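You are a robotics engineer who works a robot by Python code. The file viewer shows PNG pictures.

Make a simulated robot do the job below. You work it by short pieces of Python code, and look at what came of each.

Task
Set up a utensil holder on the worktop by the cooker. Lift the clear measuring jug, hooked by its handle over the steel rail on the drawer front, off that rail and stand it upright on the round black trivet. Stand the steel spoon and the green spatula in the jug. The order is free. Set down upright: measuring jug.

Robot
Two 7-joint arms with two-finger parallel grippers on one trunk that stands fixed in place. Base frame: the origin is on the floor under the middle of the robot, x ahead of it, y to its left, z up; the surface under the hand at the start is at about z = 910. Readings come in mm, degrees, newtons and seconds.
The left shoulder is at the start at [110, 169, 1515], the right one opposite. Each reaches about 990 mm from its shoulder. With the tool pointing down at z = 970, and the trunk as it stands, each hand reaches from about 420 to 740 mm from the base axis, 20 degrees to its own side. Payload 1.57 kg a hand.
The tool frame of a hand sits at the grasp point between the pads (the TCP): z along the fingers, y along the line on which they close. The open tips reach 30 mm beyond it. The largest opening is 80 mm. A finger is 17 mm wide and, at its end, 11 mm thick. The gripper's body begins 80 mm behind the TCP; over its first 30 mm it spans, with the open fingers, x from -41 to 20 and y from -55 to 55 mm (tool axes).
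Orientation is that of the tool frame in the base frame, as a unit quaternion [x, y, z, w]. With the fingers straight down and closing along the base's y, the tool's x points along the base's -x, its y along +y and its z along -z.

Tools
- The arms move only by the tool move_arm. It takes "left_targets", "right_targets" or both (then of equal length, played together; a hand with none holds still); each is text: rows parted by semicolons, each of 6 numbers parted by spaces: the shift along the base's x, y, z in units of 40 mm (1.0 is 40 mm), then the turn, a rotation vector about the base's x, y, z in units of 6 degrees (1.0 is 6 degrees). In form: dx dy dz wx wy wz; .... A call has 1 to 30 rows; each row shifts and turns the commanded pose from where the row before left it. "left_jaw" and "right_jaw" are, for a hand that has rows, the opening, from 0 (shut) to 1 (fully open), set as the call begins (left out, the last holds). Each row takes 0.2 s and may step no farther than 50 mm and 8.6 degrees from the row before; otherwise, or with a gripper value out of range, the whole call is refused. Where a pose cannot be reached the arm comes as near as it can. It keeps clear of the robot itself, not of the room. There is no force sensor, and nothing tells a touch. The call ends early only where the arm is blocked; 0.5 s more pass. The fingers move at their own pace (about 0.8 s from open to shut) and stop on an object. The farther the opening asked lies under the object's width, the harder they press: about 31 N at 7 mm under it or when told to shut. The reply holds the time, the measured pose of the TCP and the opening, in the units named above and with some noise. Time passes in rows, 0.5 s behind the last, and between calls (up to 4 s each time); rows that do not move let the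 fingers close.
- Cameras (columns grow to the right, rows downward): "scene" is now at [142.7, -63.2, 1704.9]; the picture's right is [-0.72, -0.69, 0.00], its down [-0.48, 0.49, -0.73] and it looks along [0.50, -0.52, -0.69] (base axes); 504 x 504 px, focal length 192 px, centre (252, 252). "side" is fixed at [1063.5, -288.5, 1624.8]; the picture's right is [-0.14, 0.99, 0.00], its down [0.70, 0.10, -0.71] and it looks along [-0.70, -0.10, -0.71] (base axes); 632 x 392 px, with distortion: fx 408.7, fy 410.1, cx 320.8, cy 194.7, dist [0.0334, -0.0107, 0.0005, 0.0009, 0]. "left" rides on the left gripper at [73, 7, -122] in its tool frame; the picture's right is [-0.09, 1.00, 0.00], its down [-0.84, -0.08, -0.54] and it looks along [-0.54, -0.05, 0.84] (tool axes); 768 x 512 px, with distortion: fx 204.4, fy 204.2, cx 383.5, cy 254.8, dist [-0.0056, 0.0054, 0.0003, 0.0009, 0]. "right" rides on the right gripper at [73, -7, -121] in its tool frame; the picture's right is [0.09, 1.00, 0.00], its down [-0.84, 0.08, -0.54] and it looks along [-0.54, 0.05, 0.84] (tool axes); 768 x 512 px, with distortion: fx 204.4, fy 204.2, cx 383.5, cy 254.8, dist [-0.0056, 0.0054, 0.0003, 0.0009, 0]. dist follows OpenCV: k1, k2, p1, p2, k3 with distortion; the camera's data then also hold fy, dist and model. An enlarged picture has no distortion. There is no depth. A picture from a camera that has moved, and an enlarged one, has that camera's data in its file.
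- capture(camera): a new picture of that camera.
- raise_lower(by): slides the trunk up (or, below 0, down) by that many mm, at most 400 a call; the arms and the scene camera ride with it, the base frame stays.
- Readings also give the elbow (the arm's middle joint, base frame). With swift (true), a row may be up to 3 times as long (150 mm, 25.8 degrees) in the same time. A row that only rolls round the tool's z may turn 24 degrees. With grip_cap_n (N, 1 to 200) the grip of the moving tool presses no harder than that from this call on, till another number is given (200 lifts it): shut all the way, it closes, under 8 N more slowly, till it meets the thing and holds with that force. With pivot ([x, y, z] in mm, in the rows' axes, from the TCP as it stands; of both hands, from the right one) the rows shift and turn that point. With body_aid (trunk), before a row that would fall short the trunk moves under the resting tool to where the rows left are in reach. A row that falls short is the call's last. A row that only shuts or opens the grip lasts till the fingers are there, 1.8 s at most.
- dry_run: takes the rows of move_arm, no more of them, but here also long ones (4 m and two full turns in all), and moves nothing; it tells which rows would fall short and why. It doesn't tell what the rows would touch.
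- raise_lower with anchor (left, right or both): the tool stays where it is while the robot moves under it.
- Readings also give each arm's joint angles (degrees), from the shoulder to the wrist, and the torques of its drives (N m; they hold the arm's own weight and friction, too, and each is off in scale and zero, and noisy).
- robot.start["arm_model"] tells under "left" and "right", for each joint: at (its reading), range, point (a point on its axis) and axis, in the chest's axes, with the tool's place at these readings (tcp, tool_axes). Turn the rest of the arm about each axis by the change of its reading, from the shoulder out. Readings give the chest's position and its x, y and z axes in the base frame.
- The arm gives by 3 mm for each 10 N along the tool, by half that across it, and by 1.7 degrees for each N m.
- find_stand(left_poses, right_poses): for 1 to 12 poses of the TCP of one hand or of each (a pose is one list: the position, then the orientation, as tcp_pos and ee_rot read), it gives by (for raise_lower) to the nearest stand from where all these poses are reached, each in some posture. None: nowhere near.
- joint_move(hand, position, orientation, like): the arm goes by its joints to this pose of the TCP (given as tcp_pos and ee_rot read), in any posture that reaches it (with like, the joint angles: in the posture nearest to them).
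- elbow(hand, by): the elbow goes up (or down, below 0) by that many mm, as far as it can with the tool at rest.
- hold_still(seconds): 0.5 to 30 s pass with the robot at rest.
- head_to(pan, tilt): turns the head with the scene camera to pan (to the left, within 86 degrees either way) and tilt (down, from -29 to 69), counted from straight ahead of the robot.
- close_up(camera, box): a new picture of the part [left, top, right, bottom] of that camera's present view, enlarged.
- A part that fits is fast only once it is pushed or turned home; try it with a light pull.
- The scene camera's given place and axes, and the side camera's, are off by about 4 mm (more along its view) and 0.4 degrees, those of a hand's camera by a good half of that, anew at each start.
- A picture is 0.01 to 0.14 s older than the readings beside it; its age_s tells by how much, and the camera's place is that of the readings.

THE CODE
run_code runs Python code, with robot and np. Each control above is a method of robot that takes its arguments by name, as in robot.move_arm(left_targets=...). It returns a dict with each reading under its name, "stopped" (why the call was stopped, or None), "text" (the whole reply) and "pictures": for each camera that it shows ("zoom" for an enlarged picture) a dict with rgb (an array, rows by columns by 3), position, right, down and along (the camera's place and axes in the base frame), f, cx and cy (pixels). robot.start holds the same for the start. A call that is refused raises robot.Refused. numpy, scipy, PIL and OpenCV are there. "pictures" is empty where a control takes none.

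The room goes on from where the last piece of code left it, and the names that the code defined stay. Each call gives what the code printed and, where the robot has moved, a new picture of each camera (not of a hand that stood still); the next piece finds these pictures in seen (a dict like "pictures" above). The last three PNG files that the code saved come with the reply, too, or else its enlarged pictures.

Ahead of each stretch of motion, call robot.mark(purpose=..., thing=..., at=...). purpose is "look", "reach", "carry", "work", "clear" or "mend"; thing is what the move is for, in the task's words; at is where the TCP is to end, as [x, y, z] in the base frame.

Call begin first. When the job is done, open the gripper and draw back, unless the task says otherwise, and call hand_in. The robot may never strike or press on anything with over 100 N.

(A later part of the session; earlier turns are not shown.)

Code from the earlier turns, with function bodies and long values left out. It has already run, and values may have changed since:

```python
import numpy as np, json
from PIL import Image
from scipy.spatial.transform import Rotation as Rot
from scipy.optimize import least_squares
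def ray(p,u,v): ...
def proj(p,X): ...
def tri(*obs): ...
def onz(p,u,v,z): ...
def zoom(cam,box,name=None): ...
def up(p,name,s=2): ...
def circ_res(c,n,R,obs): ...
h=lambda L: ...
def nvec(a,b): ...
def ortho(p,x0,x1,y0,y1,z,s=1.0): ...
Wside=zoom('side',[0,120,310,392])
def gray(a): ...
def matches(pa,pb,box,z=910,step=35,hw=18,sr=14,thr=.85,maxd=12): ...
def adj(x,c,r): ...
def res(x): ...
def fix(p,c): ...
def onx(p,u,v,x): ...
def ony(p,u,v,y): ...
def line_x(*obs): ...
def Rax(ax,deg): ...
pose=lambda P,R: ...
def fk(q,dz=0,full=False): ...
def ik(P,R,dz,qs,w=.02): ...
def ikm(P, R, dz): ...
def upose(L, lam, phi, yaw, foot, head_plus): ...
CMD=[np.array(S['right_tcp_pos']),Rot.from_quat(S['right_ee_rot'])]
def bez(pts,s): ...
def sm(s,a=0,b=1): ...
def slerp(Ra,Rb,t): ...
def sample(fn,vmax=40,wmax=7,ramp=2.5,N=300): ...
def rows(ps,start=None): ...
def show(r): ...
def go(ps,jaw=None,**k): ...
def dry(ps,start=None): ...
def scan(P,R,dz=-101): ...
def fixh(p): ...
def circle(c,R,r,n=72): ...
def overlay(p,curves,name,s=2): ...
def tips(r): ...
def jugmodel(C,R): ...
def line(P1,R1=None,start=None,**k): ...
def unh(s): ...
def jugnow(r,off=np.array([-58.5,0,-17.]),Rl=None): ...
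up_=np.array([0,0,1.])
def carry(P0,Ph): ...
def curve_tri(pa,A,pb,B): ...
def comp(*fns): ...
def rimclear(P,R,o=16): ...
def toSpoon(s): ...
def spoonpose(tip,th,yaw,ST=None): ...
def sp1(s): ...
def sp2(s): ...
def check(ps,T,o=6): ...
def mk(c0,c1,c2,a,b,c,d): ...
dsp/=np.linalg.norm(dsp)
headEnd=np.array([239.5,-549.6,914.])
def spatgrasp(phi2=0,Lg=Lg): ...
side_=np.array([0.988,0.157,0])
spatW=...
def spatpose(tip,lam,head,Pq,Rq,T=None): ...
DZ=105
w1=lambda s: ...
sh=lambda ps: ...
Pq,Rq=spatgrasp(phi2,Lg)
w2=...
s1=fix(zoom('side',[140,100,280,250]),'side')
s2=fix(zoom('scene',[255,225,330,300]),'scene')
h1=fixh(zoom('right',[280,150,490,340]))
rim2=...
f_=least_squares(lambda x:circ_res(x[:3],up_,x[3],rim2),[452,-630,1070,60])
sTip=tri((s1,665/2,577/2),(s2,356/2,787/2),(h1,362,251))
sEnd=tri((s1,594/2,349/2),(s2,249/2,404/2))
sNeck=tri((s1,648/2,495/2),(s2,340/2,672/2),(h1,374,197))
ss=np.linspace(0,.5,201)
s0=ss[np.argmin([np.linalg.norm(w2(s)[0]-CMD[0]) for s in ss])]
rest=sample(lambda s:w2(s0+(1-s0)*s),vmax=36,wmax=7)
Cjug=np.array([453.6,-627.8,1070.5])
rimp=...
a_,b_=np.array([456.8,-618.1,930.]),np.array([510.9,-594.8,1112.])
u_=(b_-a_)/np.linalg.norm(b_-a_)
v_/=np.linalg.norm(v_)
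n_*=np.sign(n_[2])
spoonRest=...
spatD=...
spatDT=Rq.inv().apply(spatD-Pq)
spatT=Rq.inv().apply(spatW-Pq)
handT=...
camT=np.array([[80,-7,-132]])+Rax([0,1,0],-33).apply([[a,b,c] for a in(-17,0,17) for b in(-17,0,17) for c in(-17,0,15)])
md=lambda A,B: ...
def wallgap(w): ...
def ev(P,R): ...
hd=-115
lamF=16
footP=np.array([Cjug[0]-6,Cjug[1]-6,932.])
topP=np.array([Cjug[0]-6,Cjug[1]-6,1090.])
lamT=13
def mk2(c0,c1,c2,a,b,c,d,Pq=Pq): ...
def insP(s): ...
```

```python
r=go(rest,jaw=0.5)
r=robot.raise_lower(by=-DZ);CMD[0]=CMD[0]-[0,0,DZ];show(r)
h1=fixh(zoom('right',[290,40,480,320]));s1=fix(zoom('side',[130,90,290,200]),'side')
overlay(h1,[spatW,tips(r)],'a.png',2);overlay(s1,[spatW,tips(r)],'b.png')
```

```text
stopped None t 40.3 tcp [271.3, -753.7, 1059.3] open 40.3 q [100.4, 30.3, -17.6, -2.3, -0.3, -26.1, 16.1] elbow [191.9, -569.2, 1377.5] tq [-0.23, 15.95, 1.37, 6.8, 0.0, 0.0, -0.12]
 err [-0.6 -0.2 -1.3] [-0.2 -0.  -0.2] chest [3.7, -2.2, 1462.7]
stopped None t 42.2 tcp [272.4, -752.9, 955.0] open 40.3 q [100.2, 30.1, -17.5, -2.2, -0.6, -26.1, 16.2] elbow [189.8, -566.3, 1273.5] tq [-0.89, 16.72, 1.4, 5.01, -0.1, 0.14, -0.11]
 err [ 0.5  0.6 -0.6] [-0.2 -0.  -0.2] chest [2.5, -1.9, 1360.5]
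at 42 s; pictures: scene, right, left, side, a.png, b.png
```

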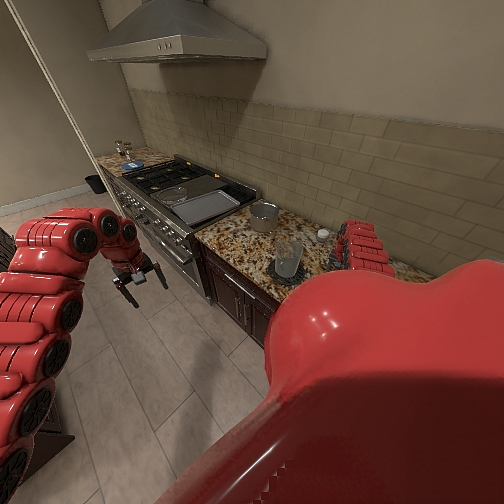

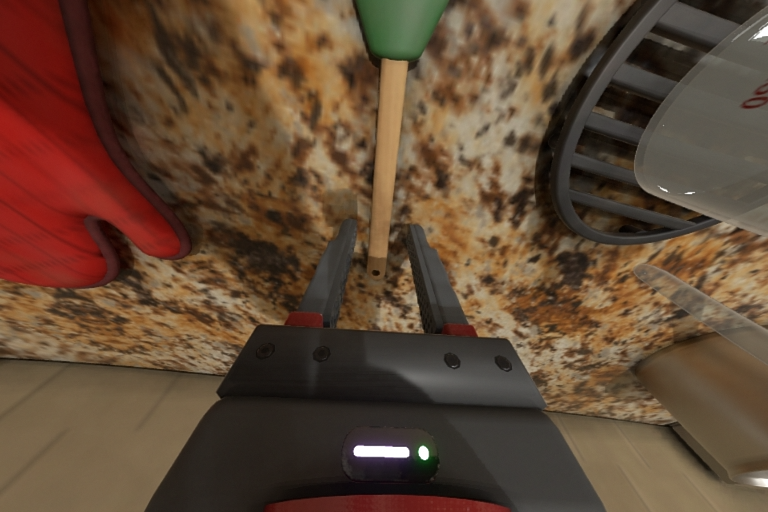

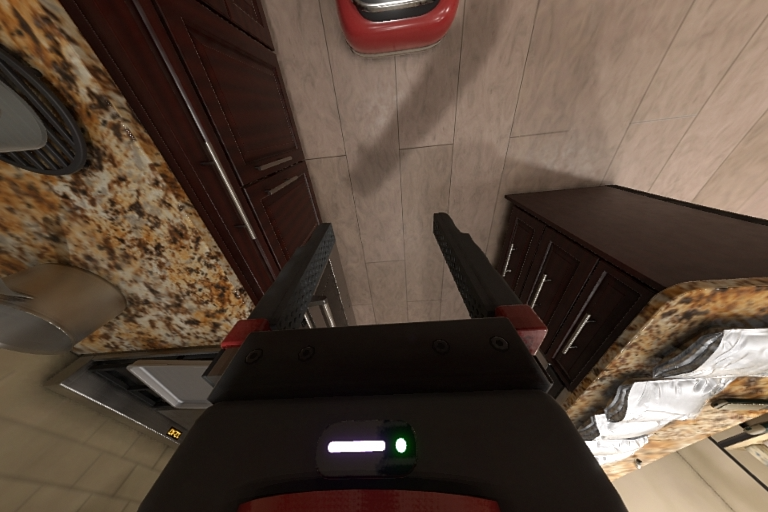

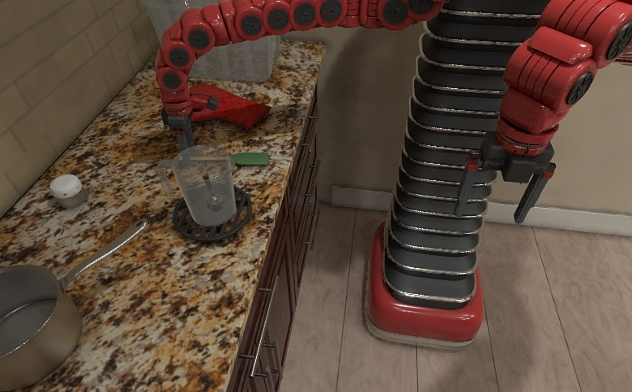

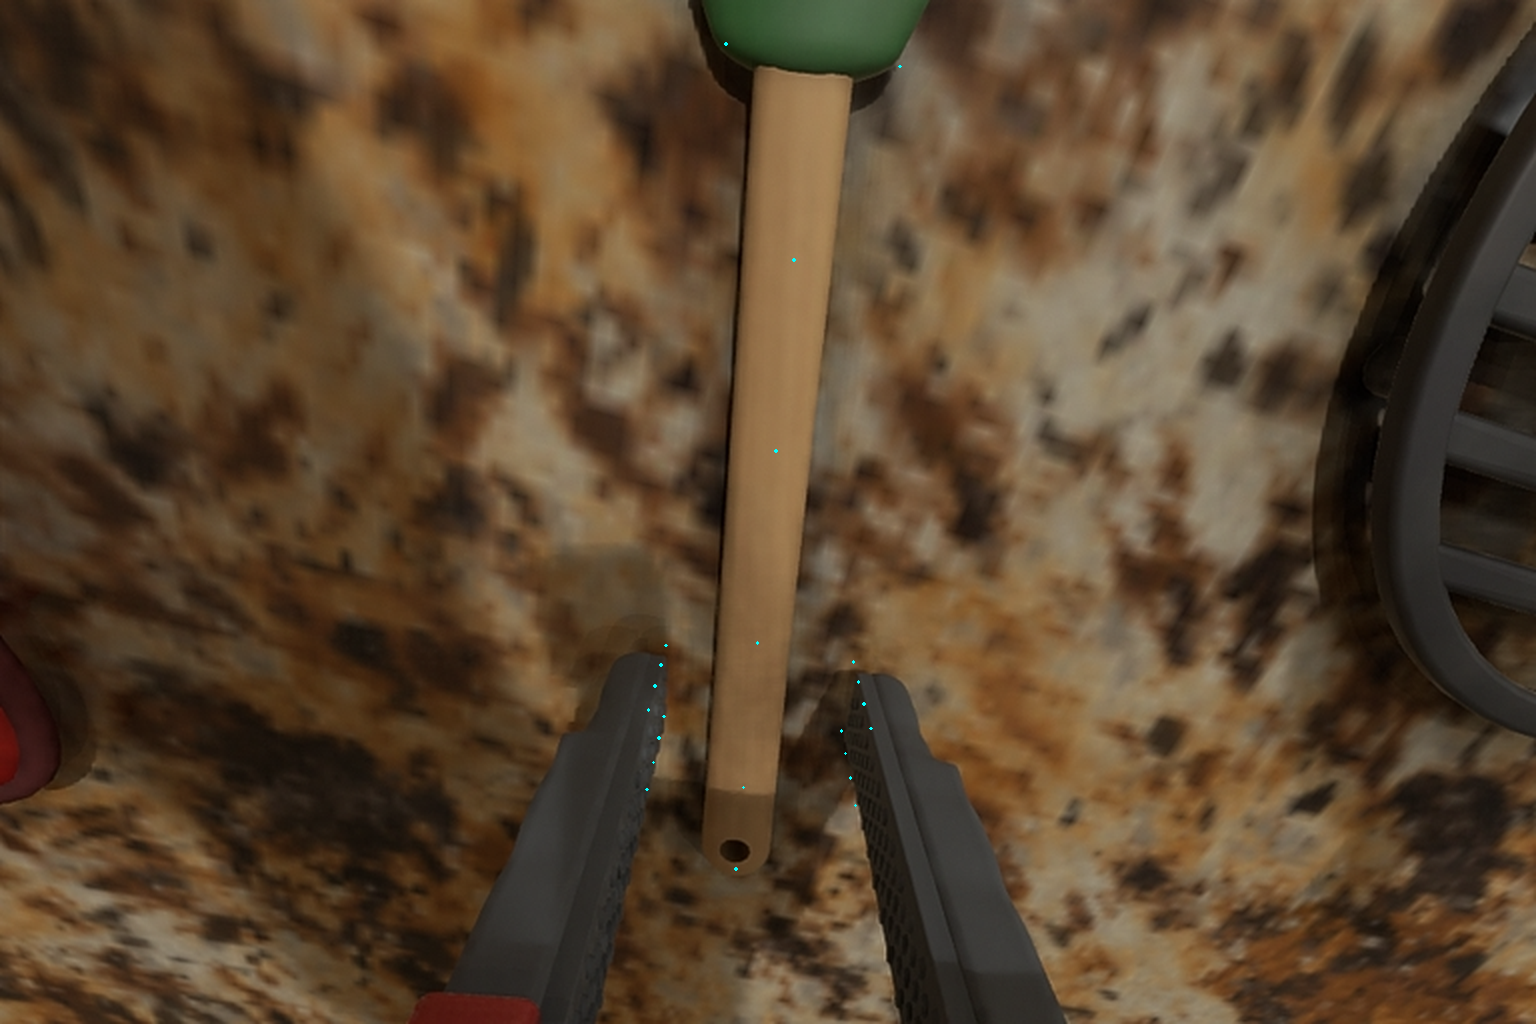

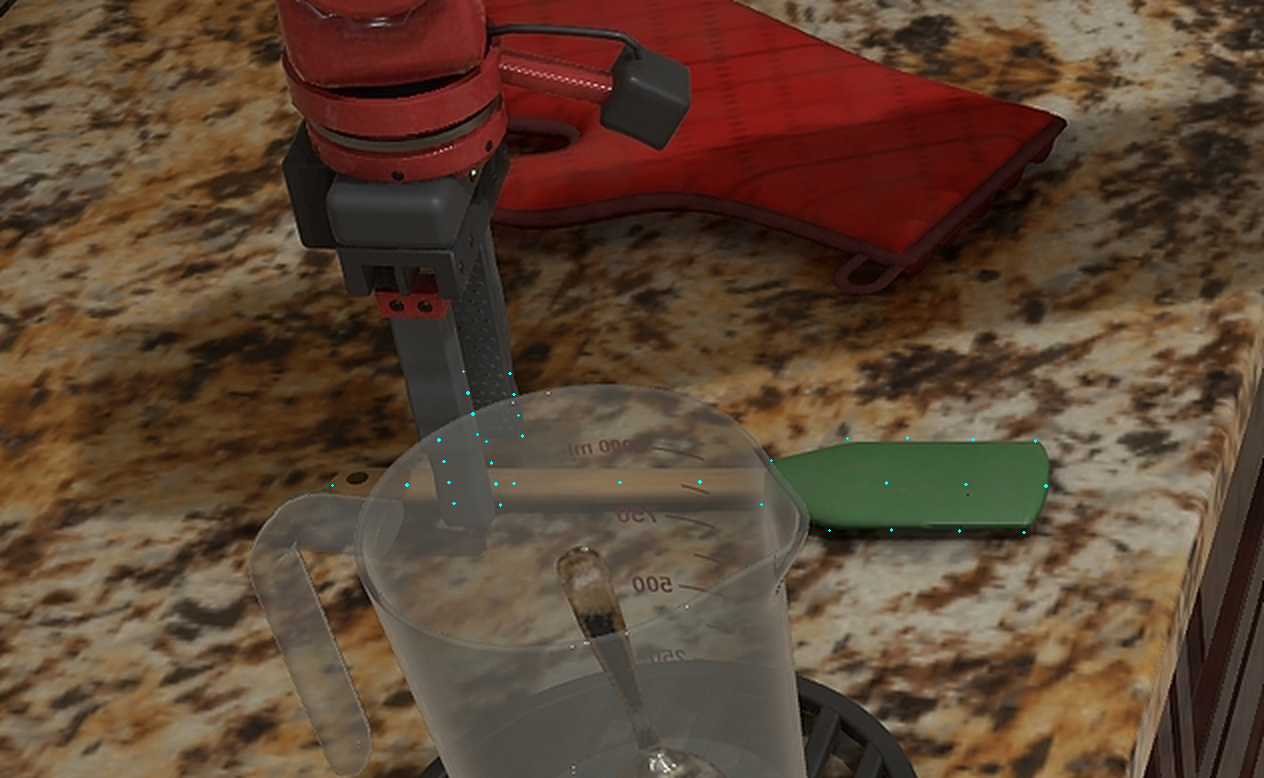

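```python
Pq2=Pq+[-2.2,-.3,0.4]
P0=CMD[0].copy()
t=robot.dry_run(right_targets=rows([(P0+(Pq2-P0)*f,Rq) for f in(.35,.8,1)]))['text'];print(t)
r=go([(P0+(Pq2-P0)*f,Rq) for f in(.35,.8,1)])
r=go([tuple(CMD)],jaw=0.0)
Pm=np.array(r['right_tcp_pos']);Rm=Rot.from_quat(r['right_ee_rot'])
spatT=Rm.inv().apply(spatW+[-1.2,0,0]-Pm);spatDT=Rm.inv().apply(spatD+[-1.2,0,0]-Pm)
HQ=fixh(zoom('right',[290,0,480,320]));overlay(HQ,[Pm+Rm.apply(spatT)],'a.png',1)
f=mk2([0,15,70],[270,-700,1160],[320,-700,1390],.05,.8,.45,1,Pq=CMD[0].copy())
ps=sample(f,vmax=40,wmax=7)
print('rim',round(min(md(P+R.apply(spatDT),rimp) for P,R in ps)))
dry(ps+[insP(s) for s in(.25,.5,.75,1)])
```

```text
every row is in reach
stopped None t 43.2 tcp [268.3, -754.1, 941.0] open 40.3 q [99.1, 29.5, -16.5, -2.1, -1.5, -25.7, 15.4] elbow [188.0, -572.4, 1257.9] tq [-0.27, 17.12, 0.92, 6.77, -0.04, 0.02, -0.07]
 err [-1.4 -0.3 -1. ] [-0.  -0.  -0.2] chest [2.8, -2.0, 1360.5]
stopped None t 43.9 tcp [268.8, -753.2, 939.8] open 16.4 q [98.5, 29.3, -16.1, -1.9, -1.8, -25.9, 15.2] elbow [192.7, -569.9, 1259.3] tq [-0.78, 15.8, 2.24, 4.29, -0.15, -0.04, -0.07]
 err [-0.9  0.6 -2.2] [ 0.1 -0.1 -0.2] chest [2.8, -1.8, 1360.5]
rim 33
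22 every row is in reach
at 44 s; pictures: scene, right, side, a.png
```

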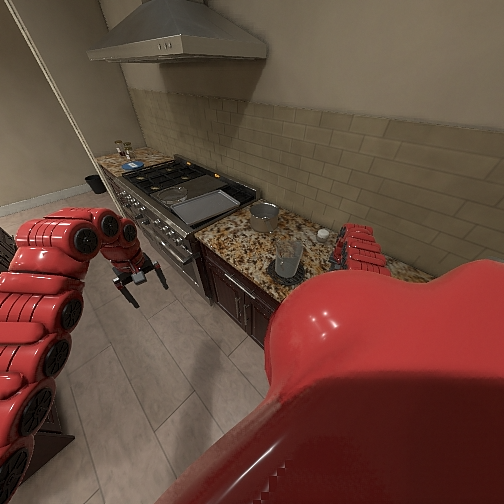

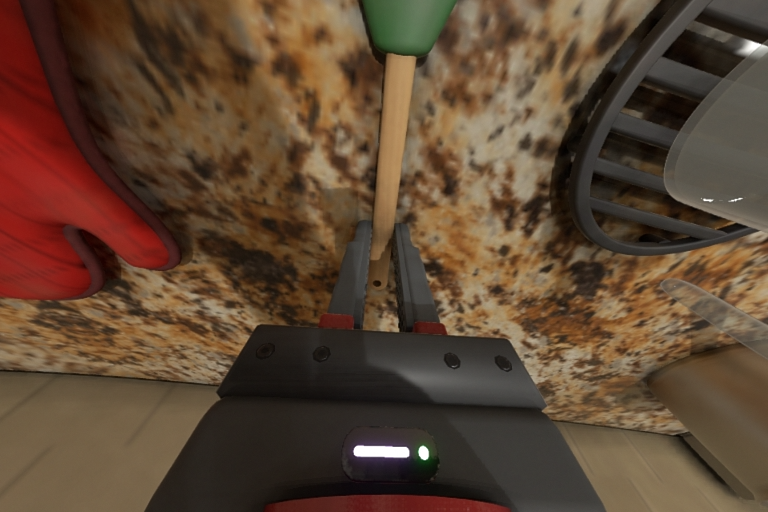

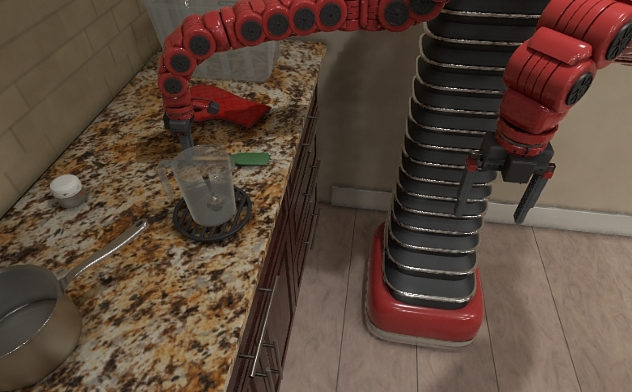

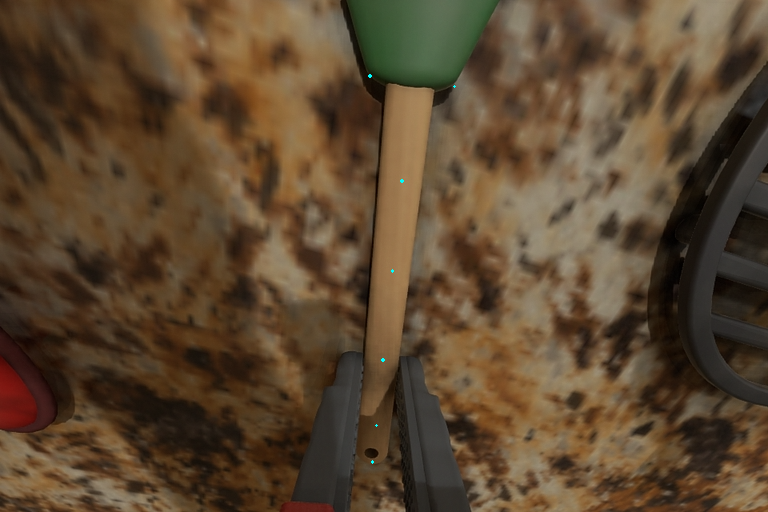

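```python
robot.mark(purpose='carry',thing='green spatula',at=[float(x) for x in insP(1)[0].round()])
r=go(ps)
Pm=np.array(r['right_tcp_pos']);Rm=Rot.from_quat(r['right_ee_rot']);w=Pm+Rm.apply(spatT)
mdl=[circle(Cjug,Rot.identity(),59.7),circle(Cjug-[0,0,138.5],Rot.identity(),47.5)]
s1=fix(zoom('side',[110,30,290,250]),'side');s2=fix(zoom('scene',[245,170,355,290]),'scene');h1=fixh(zoom('right',[250,0,540,320]))
overlay(s1,[w]+mdl,'a.png',3);overlay(s2,[w]+mdl,'b.png',2);overlay(h1,[w]+mdl,'c.png',1)
```

```text
stopped None t 49.1 tcp [436.6, -651.1, 1297.1] open 0.2 q [45.7, 21.2, -18.3, 18.0, -103.3, -31.4, 42.1] elbow [444.5, -323.1, 1205.4] tq [-0.23, 15.47, -0.01, 2.98, -0.85, 0.42, -0.19]
 err [-1.1  1.2  0.7] [-0.1  0.2 -0.1] chest [3.2, -1.4, 1333.2]
at 49 s; pictures: scene, right, side, a.png, b.png, c.png
```

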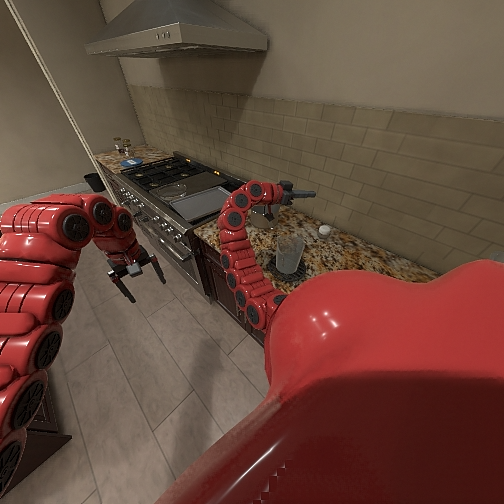

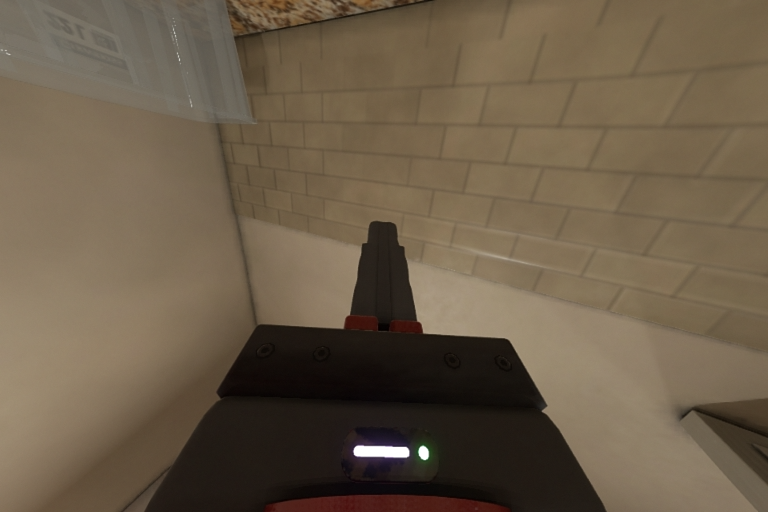

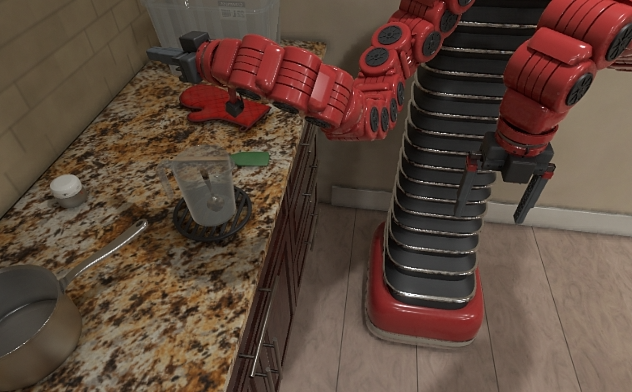

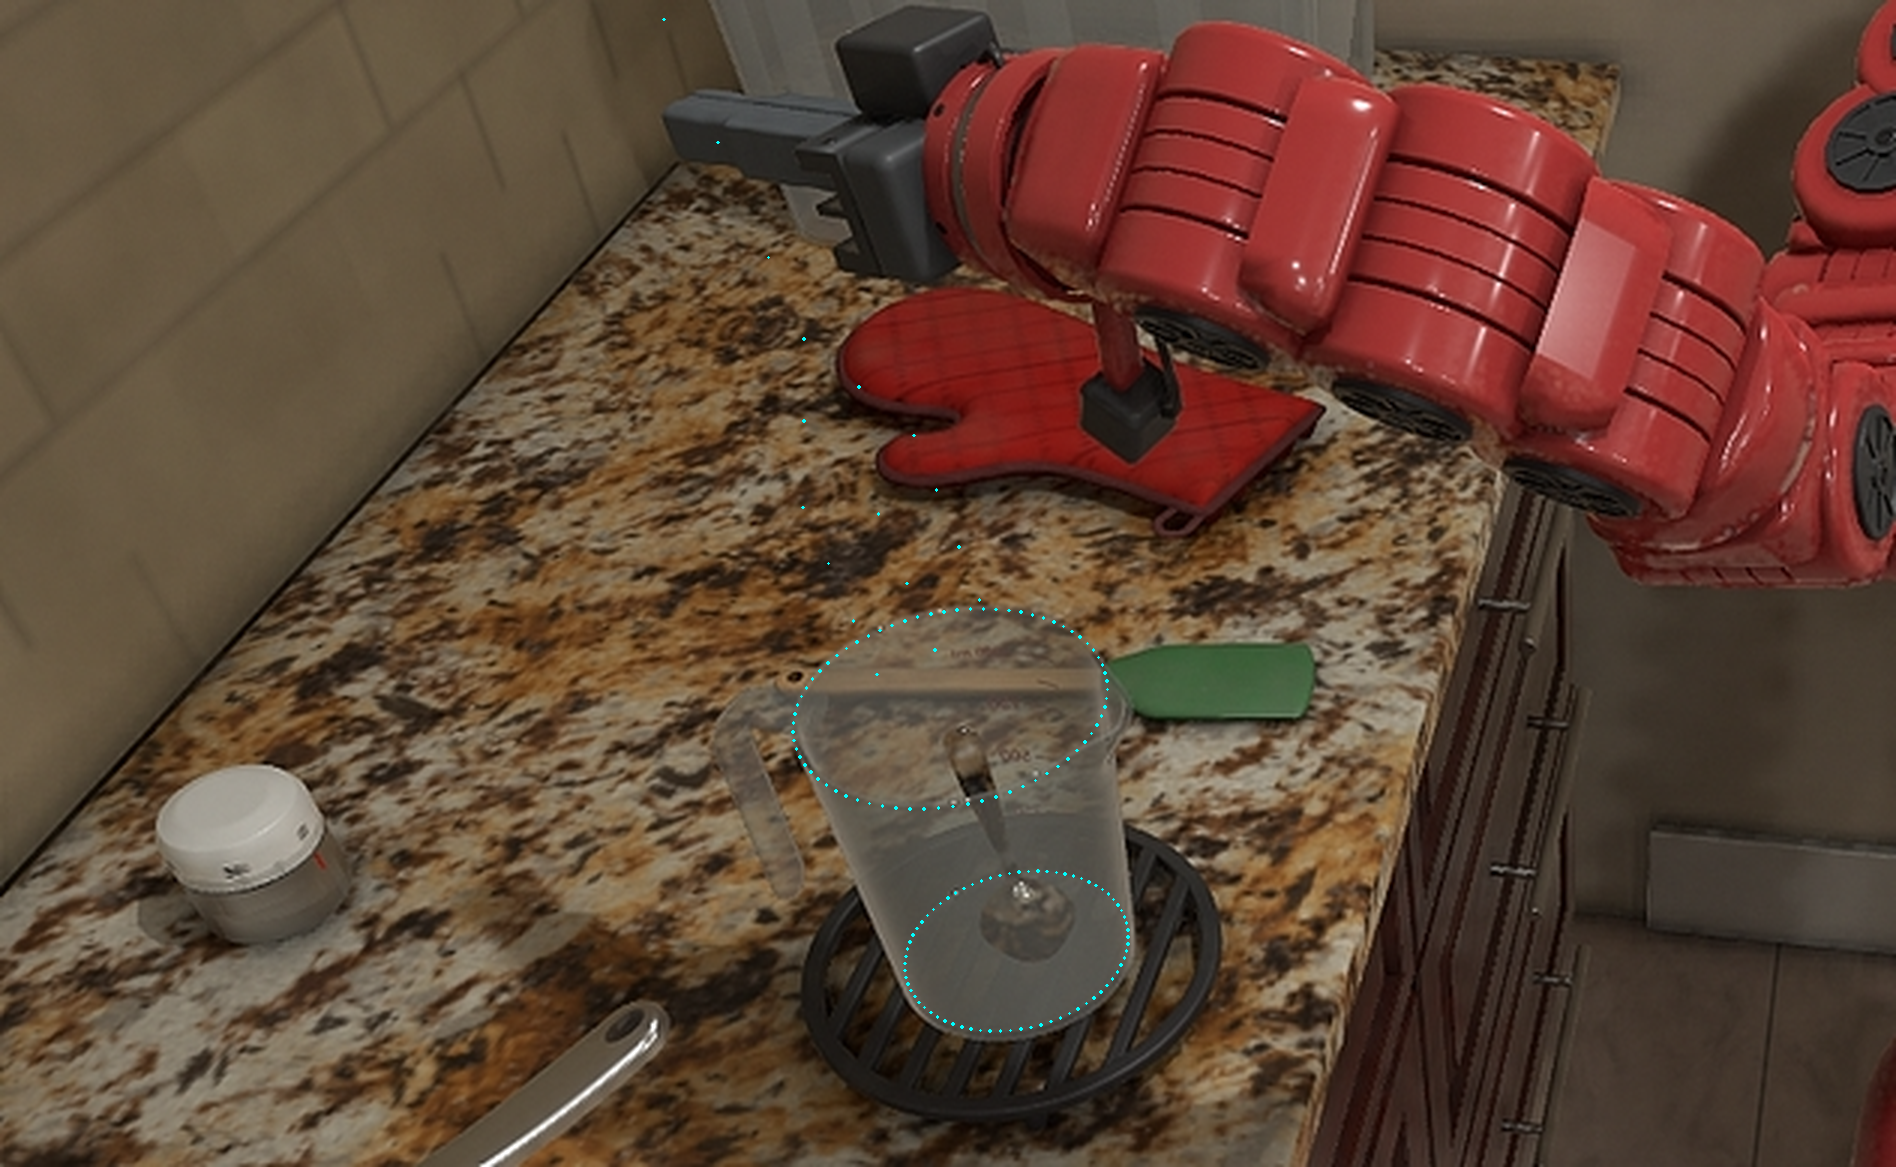

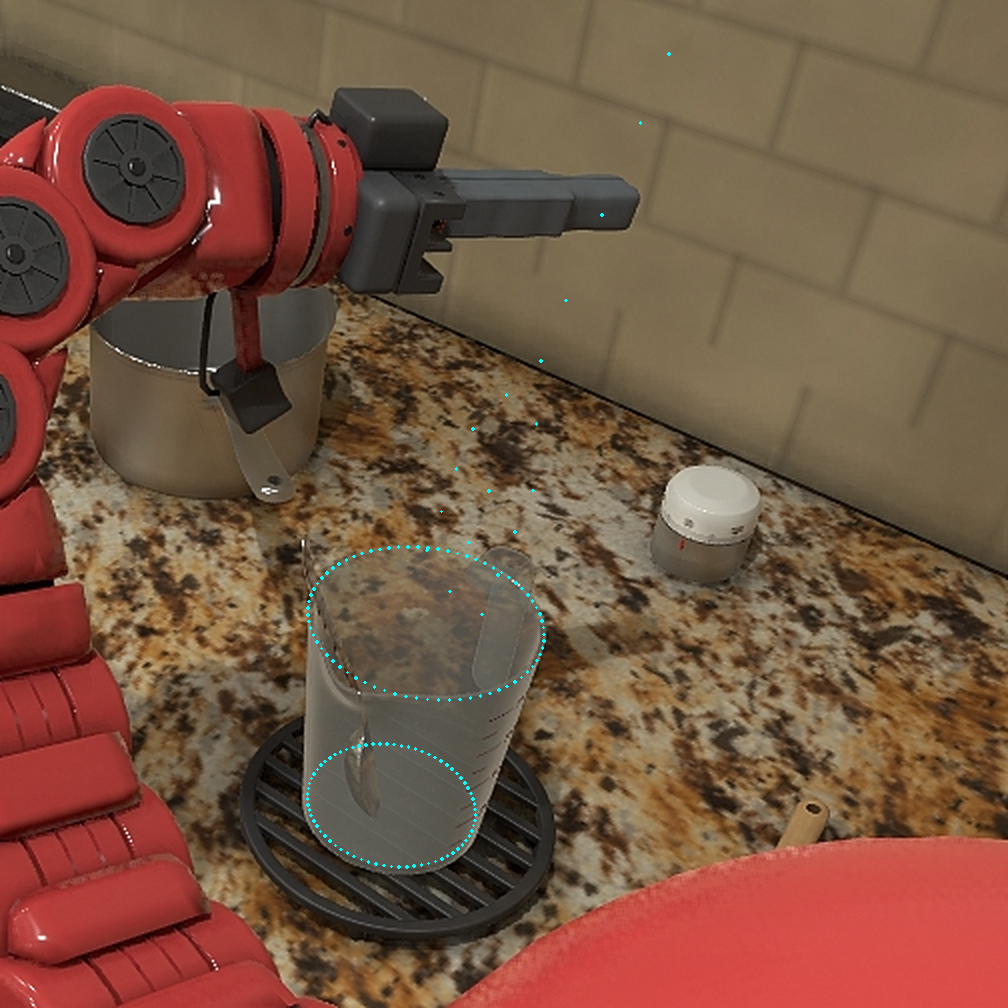

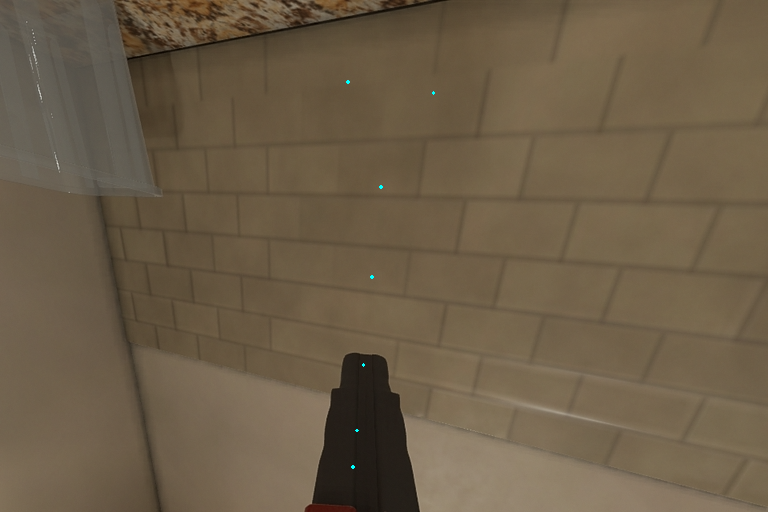

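```python
N1=fix(zoom('side',[150,135,280,185]),'side');up(N1,'a.png')
o1=ortho(fix(Wside,'side'),190,320,-850,-510,918,3);o2=ortho(N1,190,320,-850,-510,918,3)
Image.fromarray(np.vstack([o1,o2])).save('b.png')
print('hole now',tri((s1,795/3,677/3),(s2,814/2,808/2)))
up(HQ,'c.png',2)
```

```text
hole now (array([ 280.1, -803.8,  920.7]), [0.5, 0.5])
at 49 s; pictures: a.png, b.png, c.png
```

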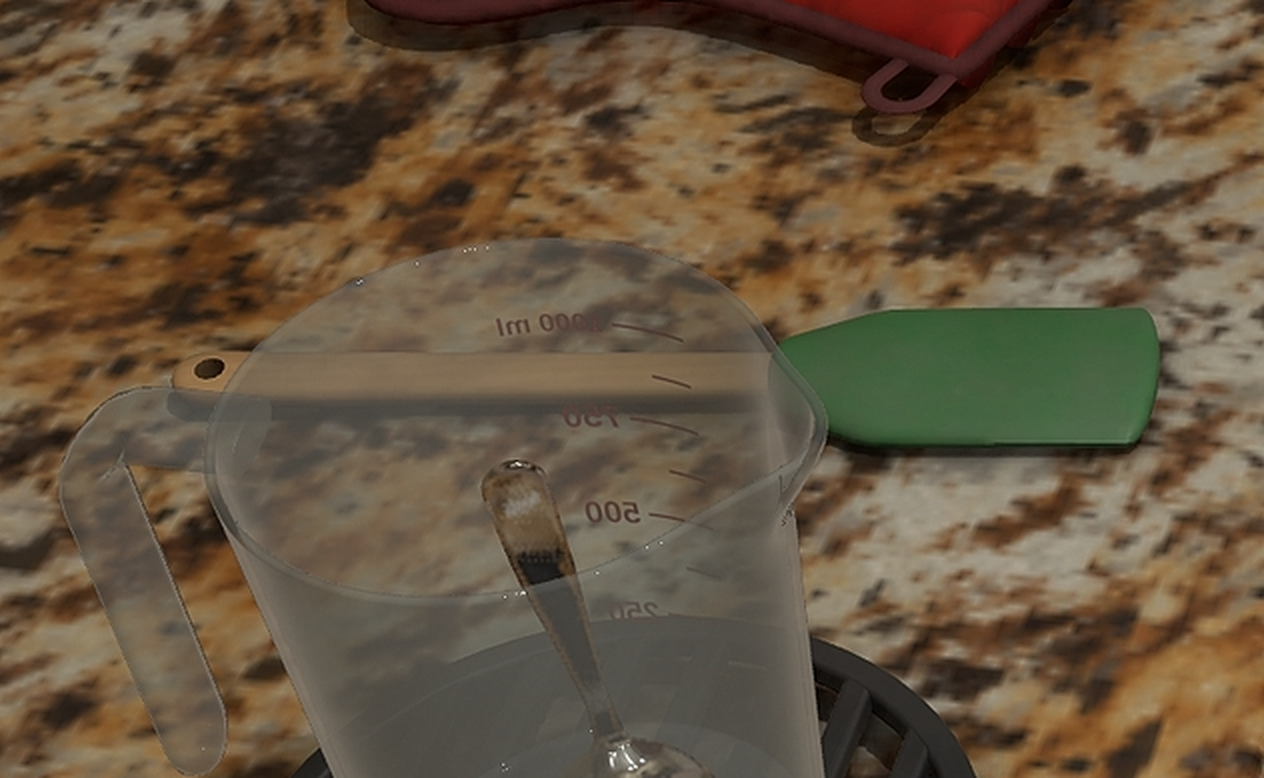

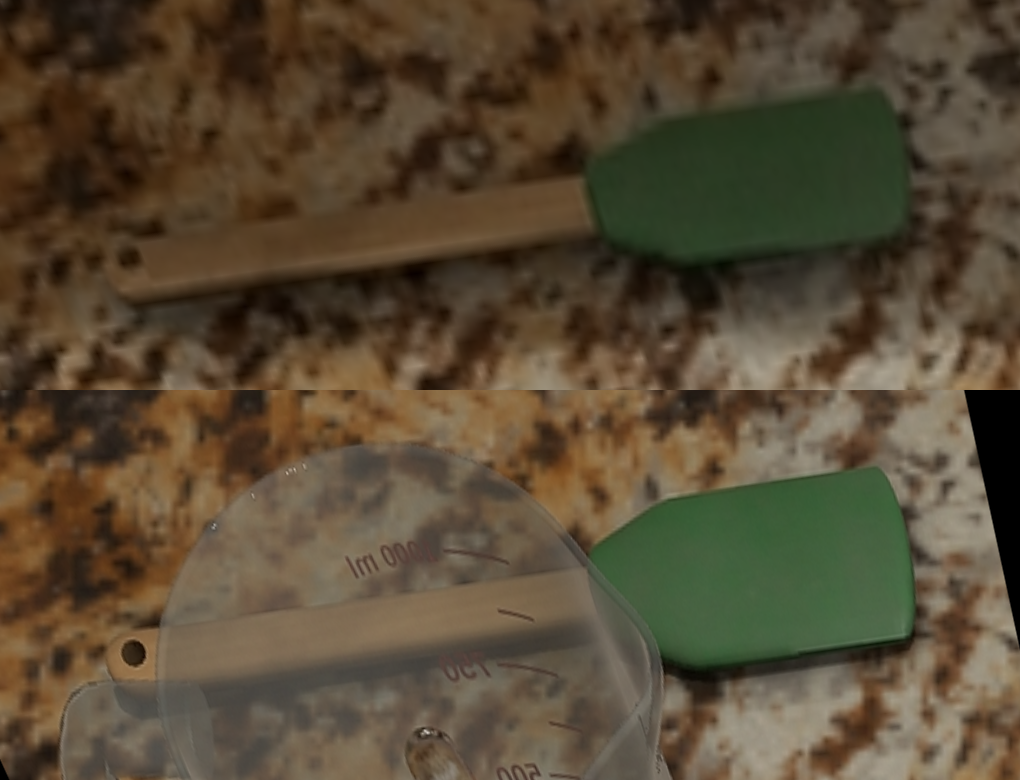

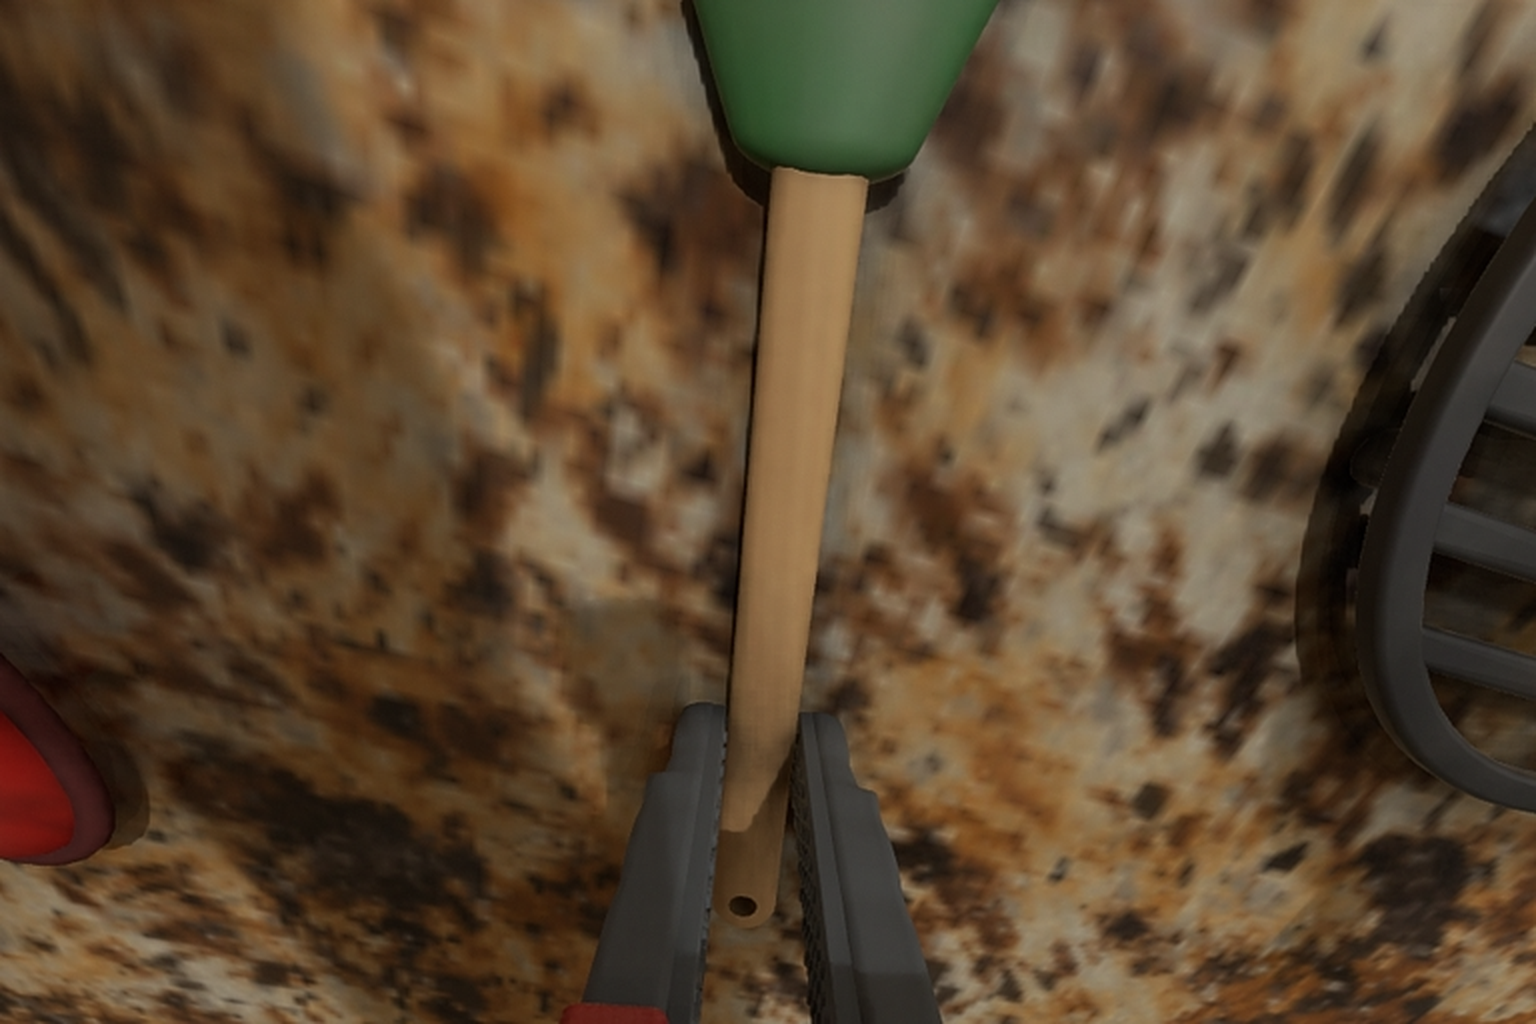

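```python
from scipy.optimize import differential_evolution
def evL(x,L,ret=False):
    hd_,lam,fx,fy=x
    Pq_,Rq_=spatgrasp(-3,L);T=Rq_.inv().apply(spatW-Pq_);DT=Rq_.inv().apply(spatD-Pq_)
    P,R=spatpose([Cjug[0]+fx,Cjug[1]+fy,932],lam,hd_,Pq_,Rq_,T)
    w=P+R.apply(DT);H=P+R.apply(np.r_[handD,camT])
    v=[md(w,spoonRest),wallgap(w),md(H,rimp),md(H,spoonRest)]
    return np.round(v) if ret else -min(v[0]*1.6,v[1]*2.5,v[2],v[3])
handD=np.r_[handT,[[20,y,z] for y in range(-55,56,10) for z in(-80,-95,-110)]]
for L in(165,175,185,195):
    o=differential_evolution(evL,[(-125,-80),(12,24),(-16,4),(-16,4)],args=(L,),maxiter=14,popsize=8,seed=1,polish=False)
    print(L,o.x.round(0),evL(o.x,L,True))
```

```text
165 [-100.   12.   -3.   -9.] [10. 12. 14. 15.]
175 [-92.  12.   0. -14.] [12. 10. 23. 19.]
185 [-86.  13.  -1. -15.] [12.  7. 31. 22.]
195 [-123.   18.    1.   -7.] [11.  7. 31. 18.]
at 49 s; pictures: none, as the robot has not moved
```

```python
Lg=175
Pq,Rq=spatgrasp(-3,Lg);print(Pq)
spatT=Rq.inv().apply(spatW-Pq);spatDT=Rq.inv().apply(spatD-Pq)
hd=-95;lamF=12.5;lamT=12;footP=np.array([Cjug[0]-1,Cjug[1]-13,932.]);topP=np.array([Cjug[0]-1,Cjug[1]-12,1088.])
Pa,Ra=CMD[0].copy(),CMD[1];Ppre=Pq+[0,0,24]
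retf=lambda s:(bez([Pa,Pa+[-70,-35,0],[275,-715,1150],Ppre+[0,10,70],Ppre],s),slerp(Ra,Rq,sm(s,.08,.92)))
ret=sample(retf,vmax=42,wmax=7.8)
print([round(md(P+R.apply(np.r_[handT,camT]),np.r_[rimp,spoonRest])) for P,R in ret])
dry(ret+[(Pq,Rq)])
def liftpath(E0,Pq,Rq,T,yA=-690,xA=300):
    def pose(E,th,yaw):
        R=Rax([0,0,1],9+yaw)*Rax([1,0,0],-th)*Rax([0,0,1],-9)*Rq;return np.array(E)-R.apply(T[0]),R
    def f(s):
        E=bez([E0,E0+[0,0,14],E0+[10,-20,8],[xA-25,yA+20,915],[xA,yA-20,915],[xA+5,yA-10,1060],[xA+15,yA+10,1190],topP+[-25,-3,45],topP],s)
        return pose(E,(90-lamT)*np.sin(np.pi/2*np.clip(s/.7,0,1))**1.3,(hd+81)*sm(s,.5,1))
    return f
lf=liftpath(headEnd,Pq,Rq,spatT)
ps=sample(lf,vmax=38,wmax=7)
for P,R in ps:
    w=P+R.apply(spatDT);print(P.round(0),(P+R.apply(spatT[0])).round(0),round(np.degrees(np.arcsin(R.apply(spatT[-1]-spatT[0])[2]/268))),round(w[:,2].min()),round(md(w,rimp)))
dry(ret[3::4]+[(Pq,Rq)]+ps[1::2]+[ps[-1]]+[insP(s) for s in(.25,.5,.75,1)])
```

```text
[ 266.71849822 -720.88073748  941.57028498]
[125, 117, 122, 127, 126, 124, 113, 105, 101, 100, 96, 90, 87, 90, 89]
16 every row is in reach
[ 267. -720.  950.] [ 240. -550.  917.] 3 916 146
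[ 267. -720.  967.] [ 241. -553.  919.] 8 919 140
[ 269. -721.  989.] [ 244. -561.  921.] 14 921 132
[ 271. -722. 1009.] [ 247. -571.  922.] 21 922 125
[ 274. -724. 1027.] [ 252. -584.  923.] 28 923 119
[ 277. -725. 1045.] [ 257. -598.  925.] 35 925 112
[ 280. -725. 1063.] [ 263. -614.  929.] 42 929 107
[ 284. -724. 1082.] [ 269. -629.  935.] 49 936 102
[ 288. -722. 1102.] [ 276. -645.  945.] 55 946 97
[ 294. -718. 1126.] [ 284. -660.  961.] 62 962 91
[ 301. -711. 1158.] [ 295. -673.  986.] 69 988 83
[ 310. -702. 1193.] [ 306. -680. 1019.] 74 1020 73
[ 321. -694. 1227.] [ 320. -682. 1052.] 78 1054 59
[ 337. -687. 1260.] [ 337. -678. 1084.] 79 1086 47
[ 361. -679. 1287.] [ 360. -670. 1112.] 79 1113 49
[ 393. -667. 1299.] [ 393. -657. 1124.] 79 1125 55
[ 426. -655. 1289.] [ 427. -646. 1113.] 79 1115 46
[ 446. -650. 1272.] [ 446. -641. 1097.] 79 1099 40
[ 452. -649. 1263.] [ 453. -640. 1088.] 79 1090 37
18 every row is in reach
at 49 s; pictures: scene, side
```

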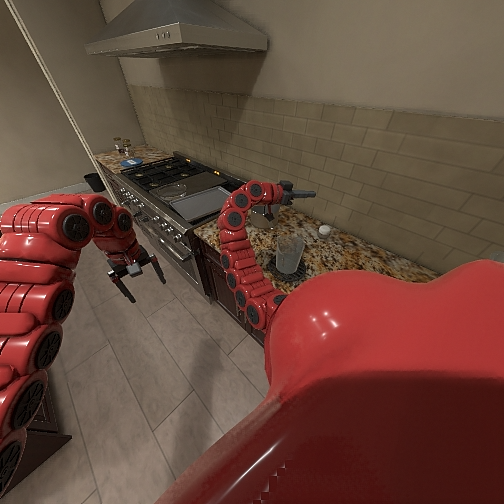

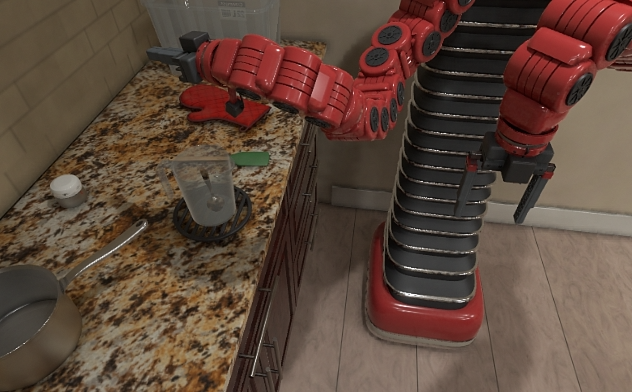

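```python
robot.mark(purpose='mend',thing='green spatula',at=[float(x) for x in Pq.round()])
r=go(ret,jaw=0.5)
h1=fixh(zoom('right',[280,0,500,330]));s1=fix(zoom('side',[140,100,290,190]),'side')
overlay(h1,[spatW,tips(r)],'a.png',2);overlay(s1,[spatW,tips(r)],'b.png')
```

```text
stopped None t 53.3 tcp [267.2, -721.9, 962.0] open 40.1 q [114.5, 23.1, -28.2, 7.3, -18.6, -34.6, 15.6] elbow [181.2, -529.4, 1207.7] tq [-0.96, 12.3, -2.72, 6.22, -0.01, -0.04, -0.11]
 err [ 0.5 -1.  -3.6] [-0.  -0.  -0.2] chest [2.9, -2.8, 1341.8]
at 53 s; pictures: scene, right, side, a.png, b.png
```

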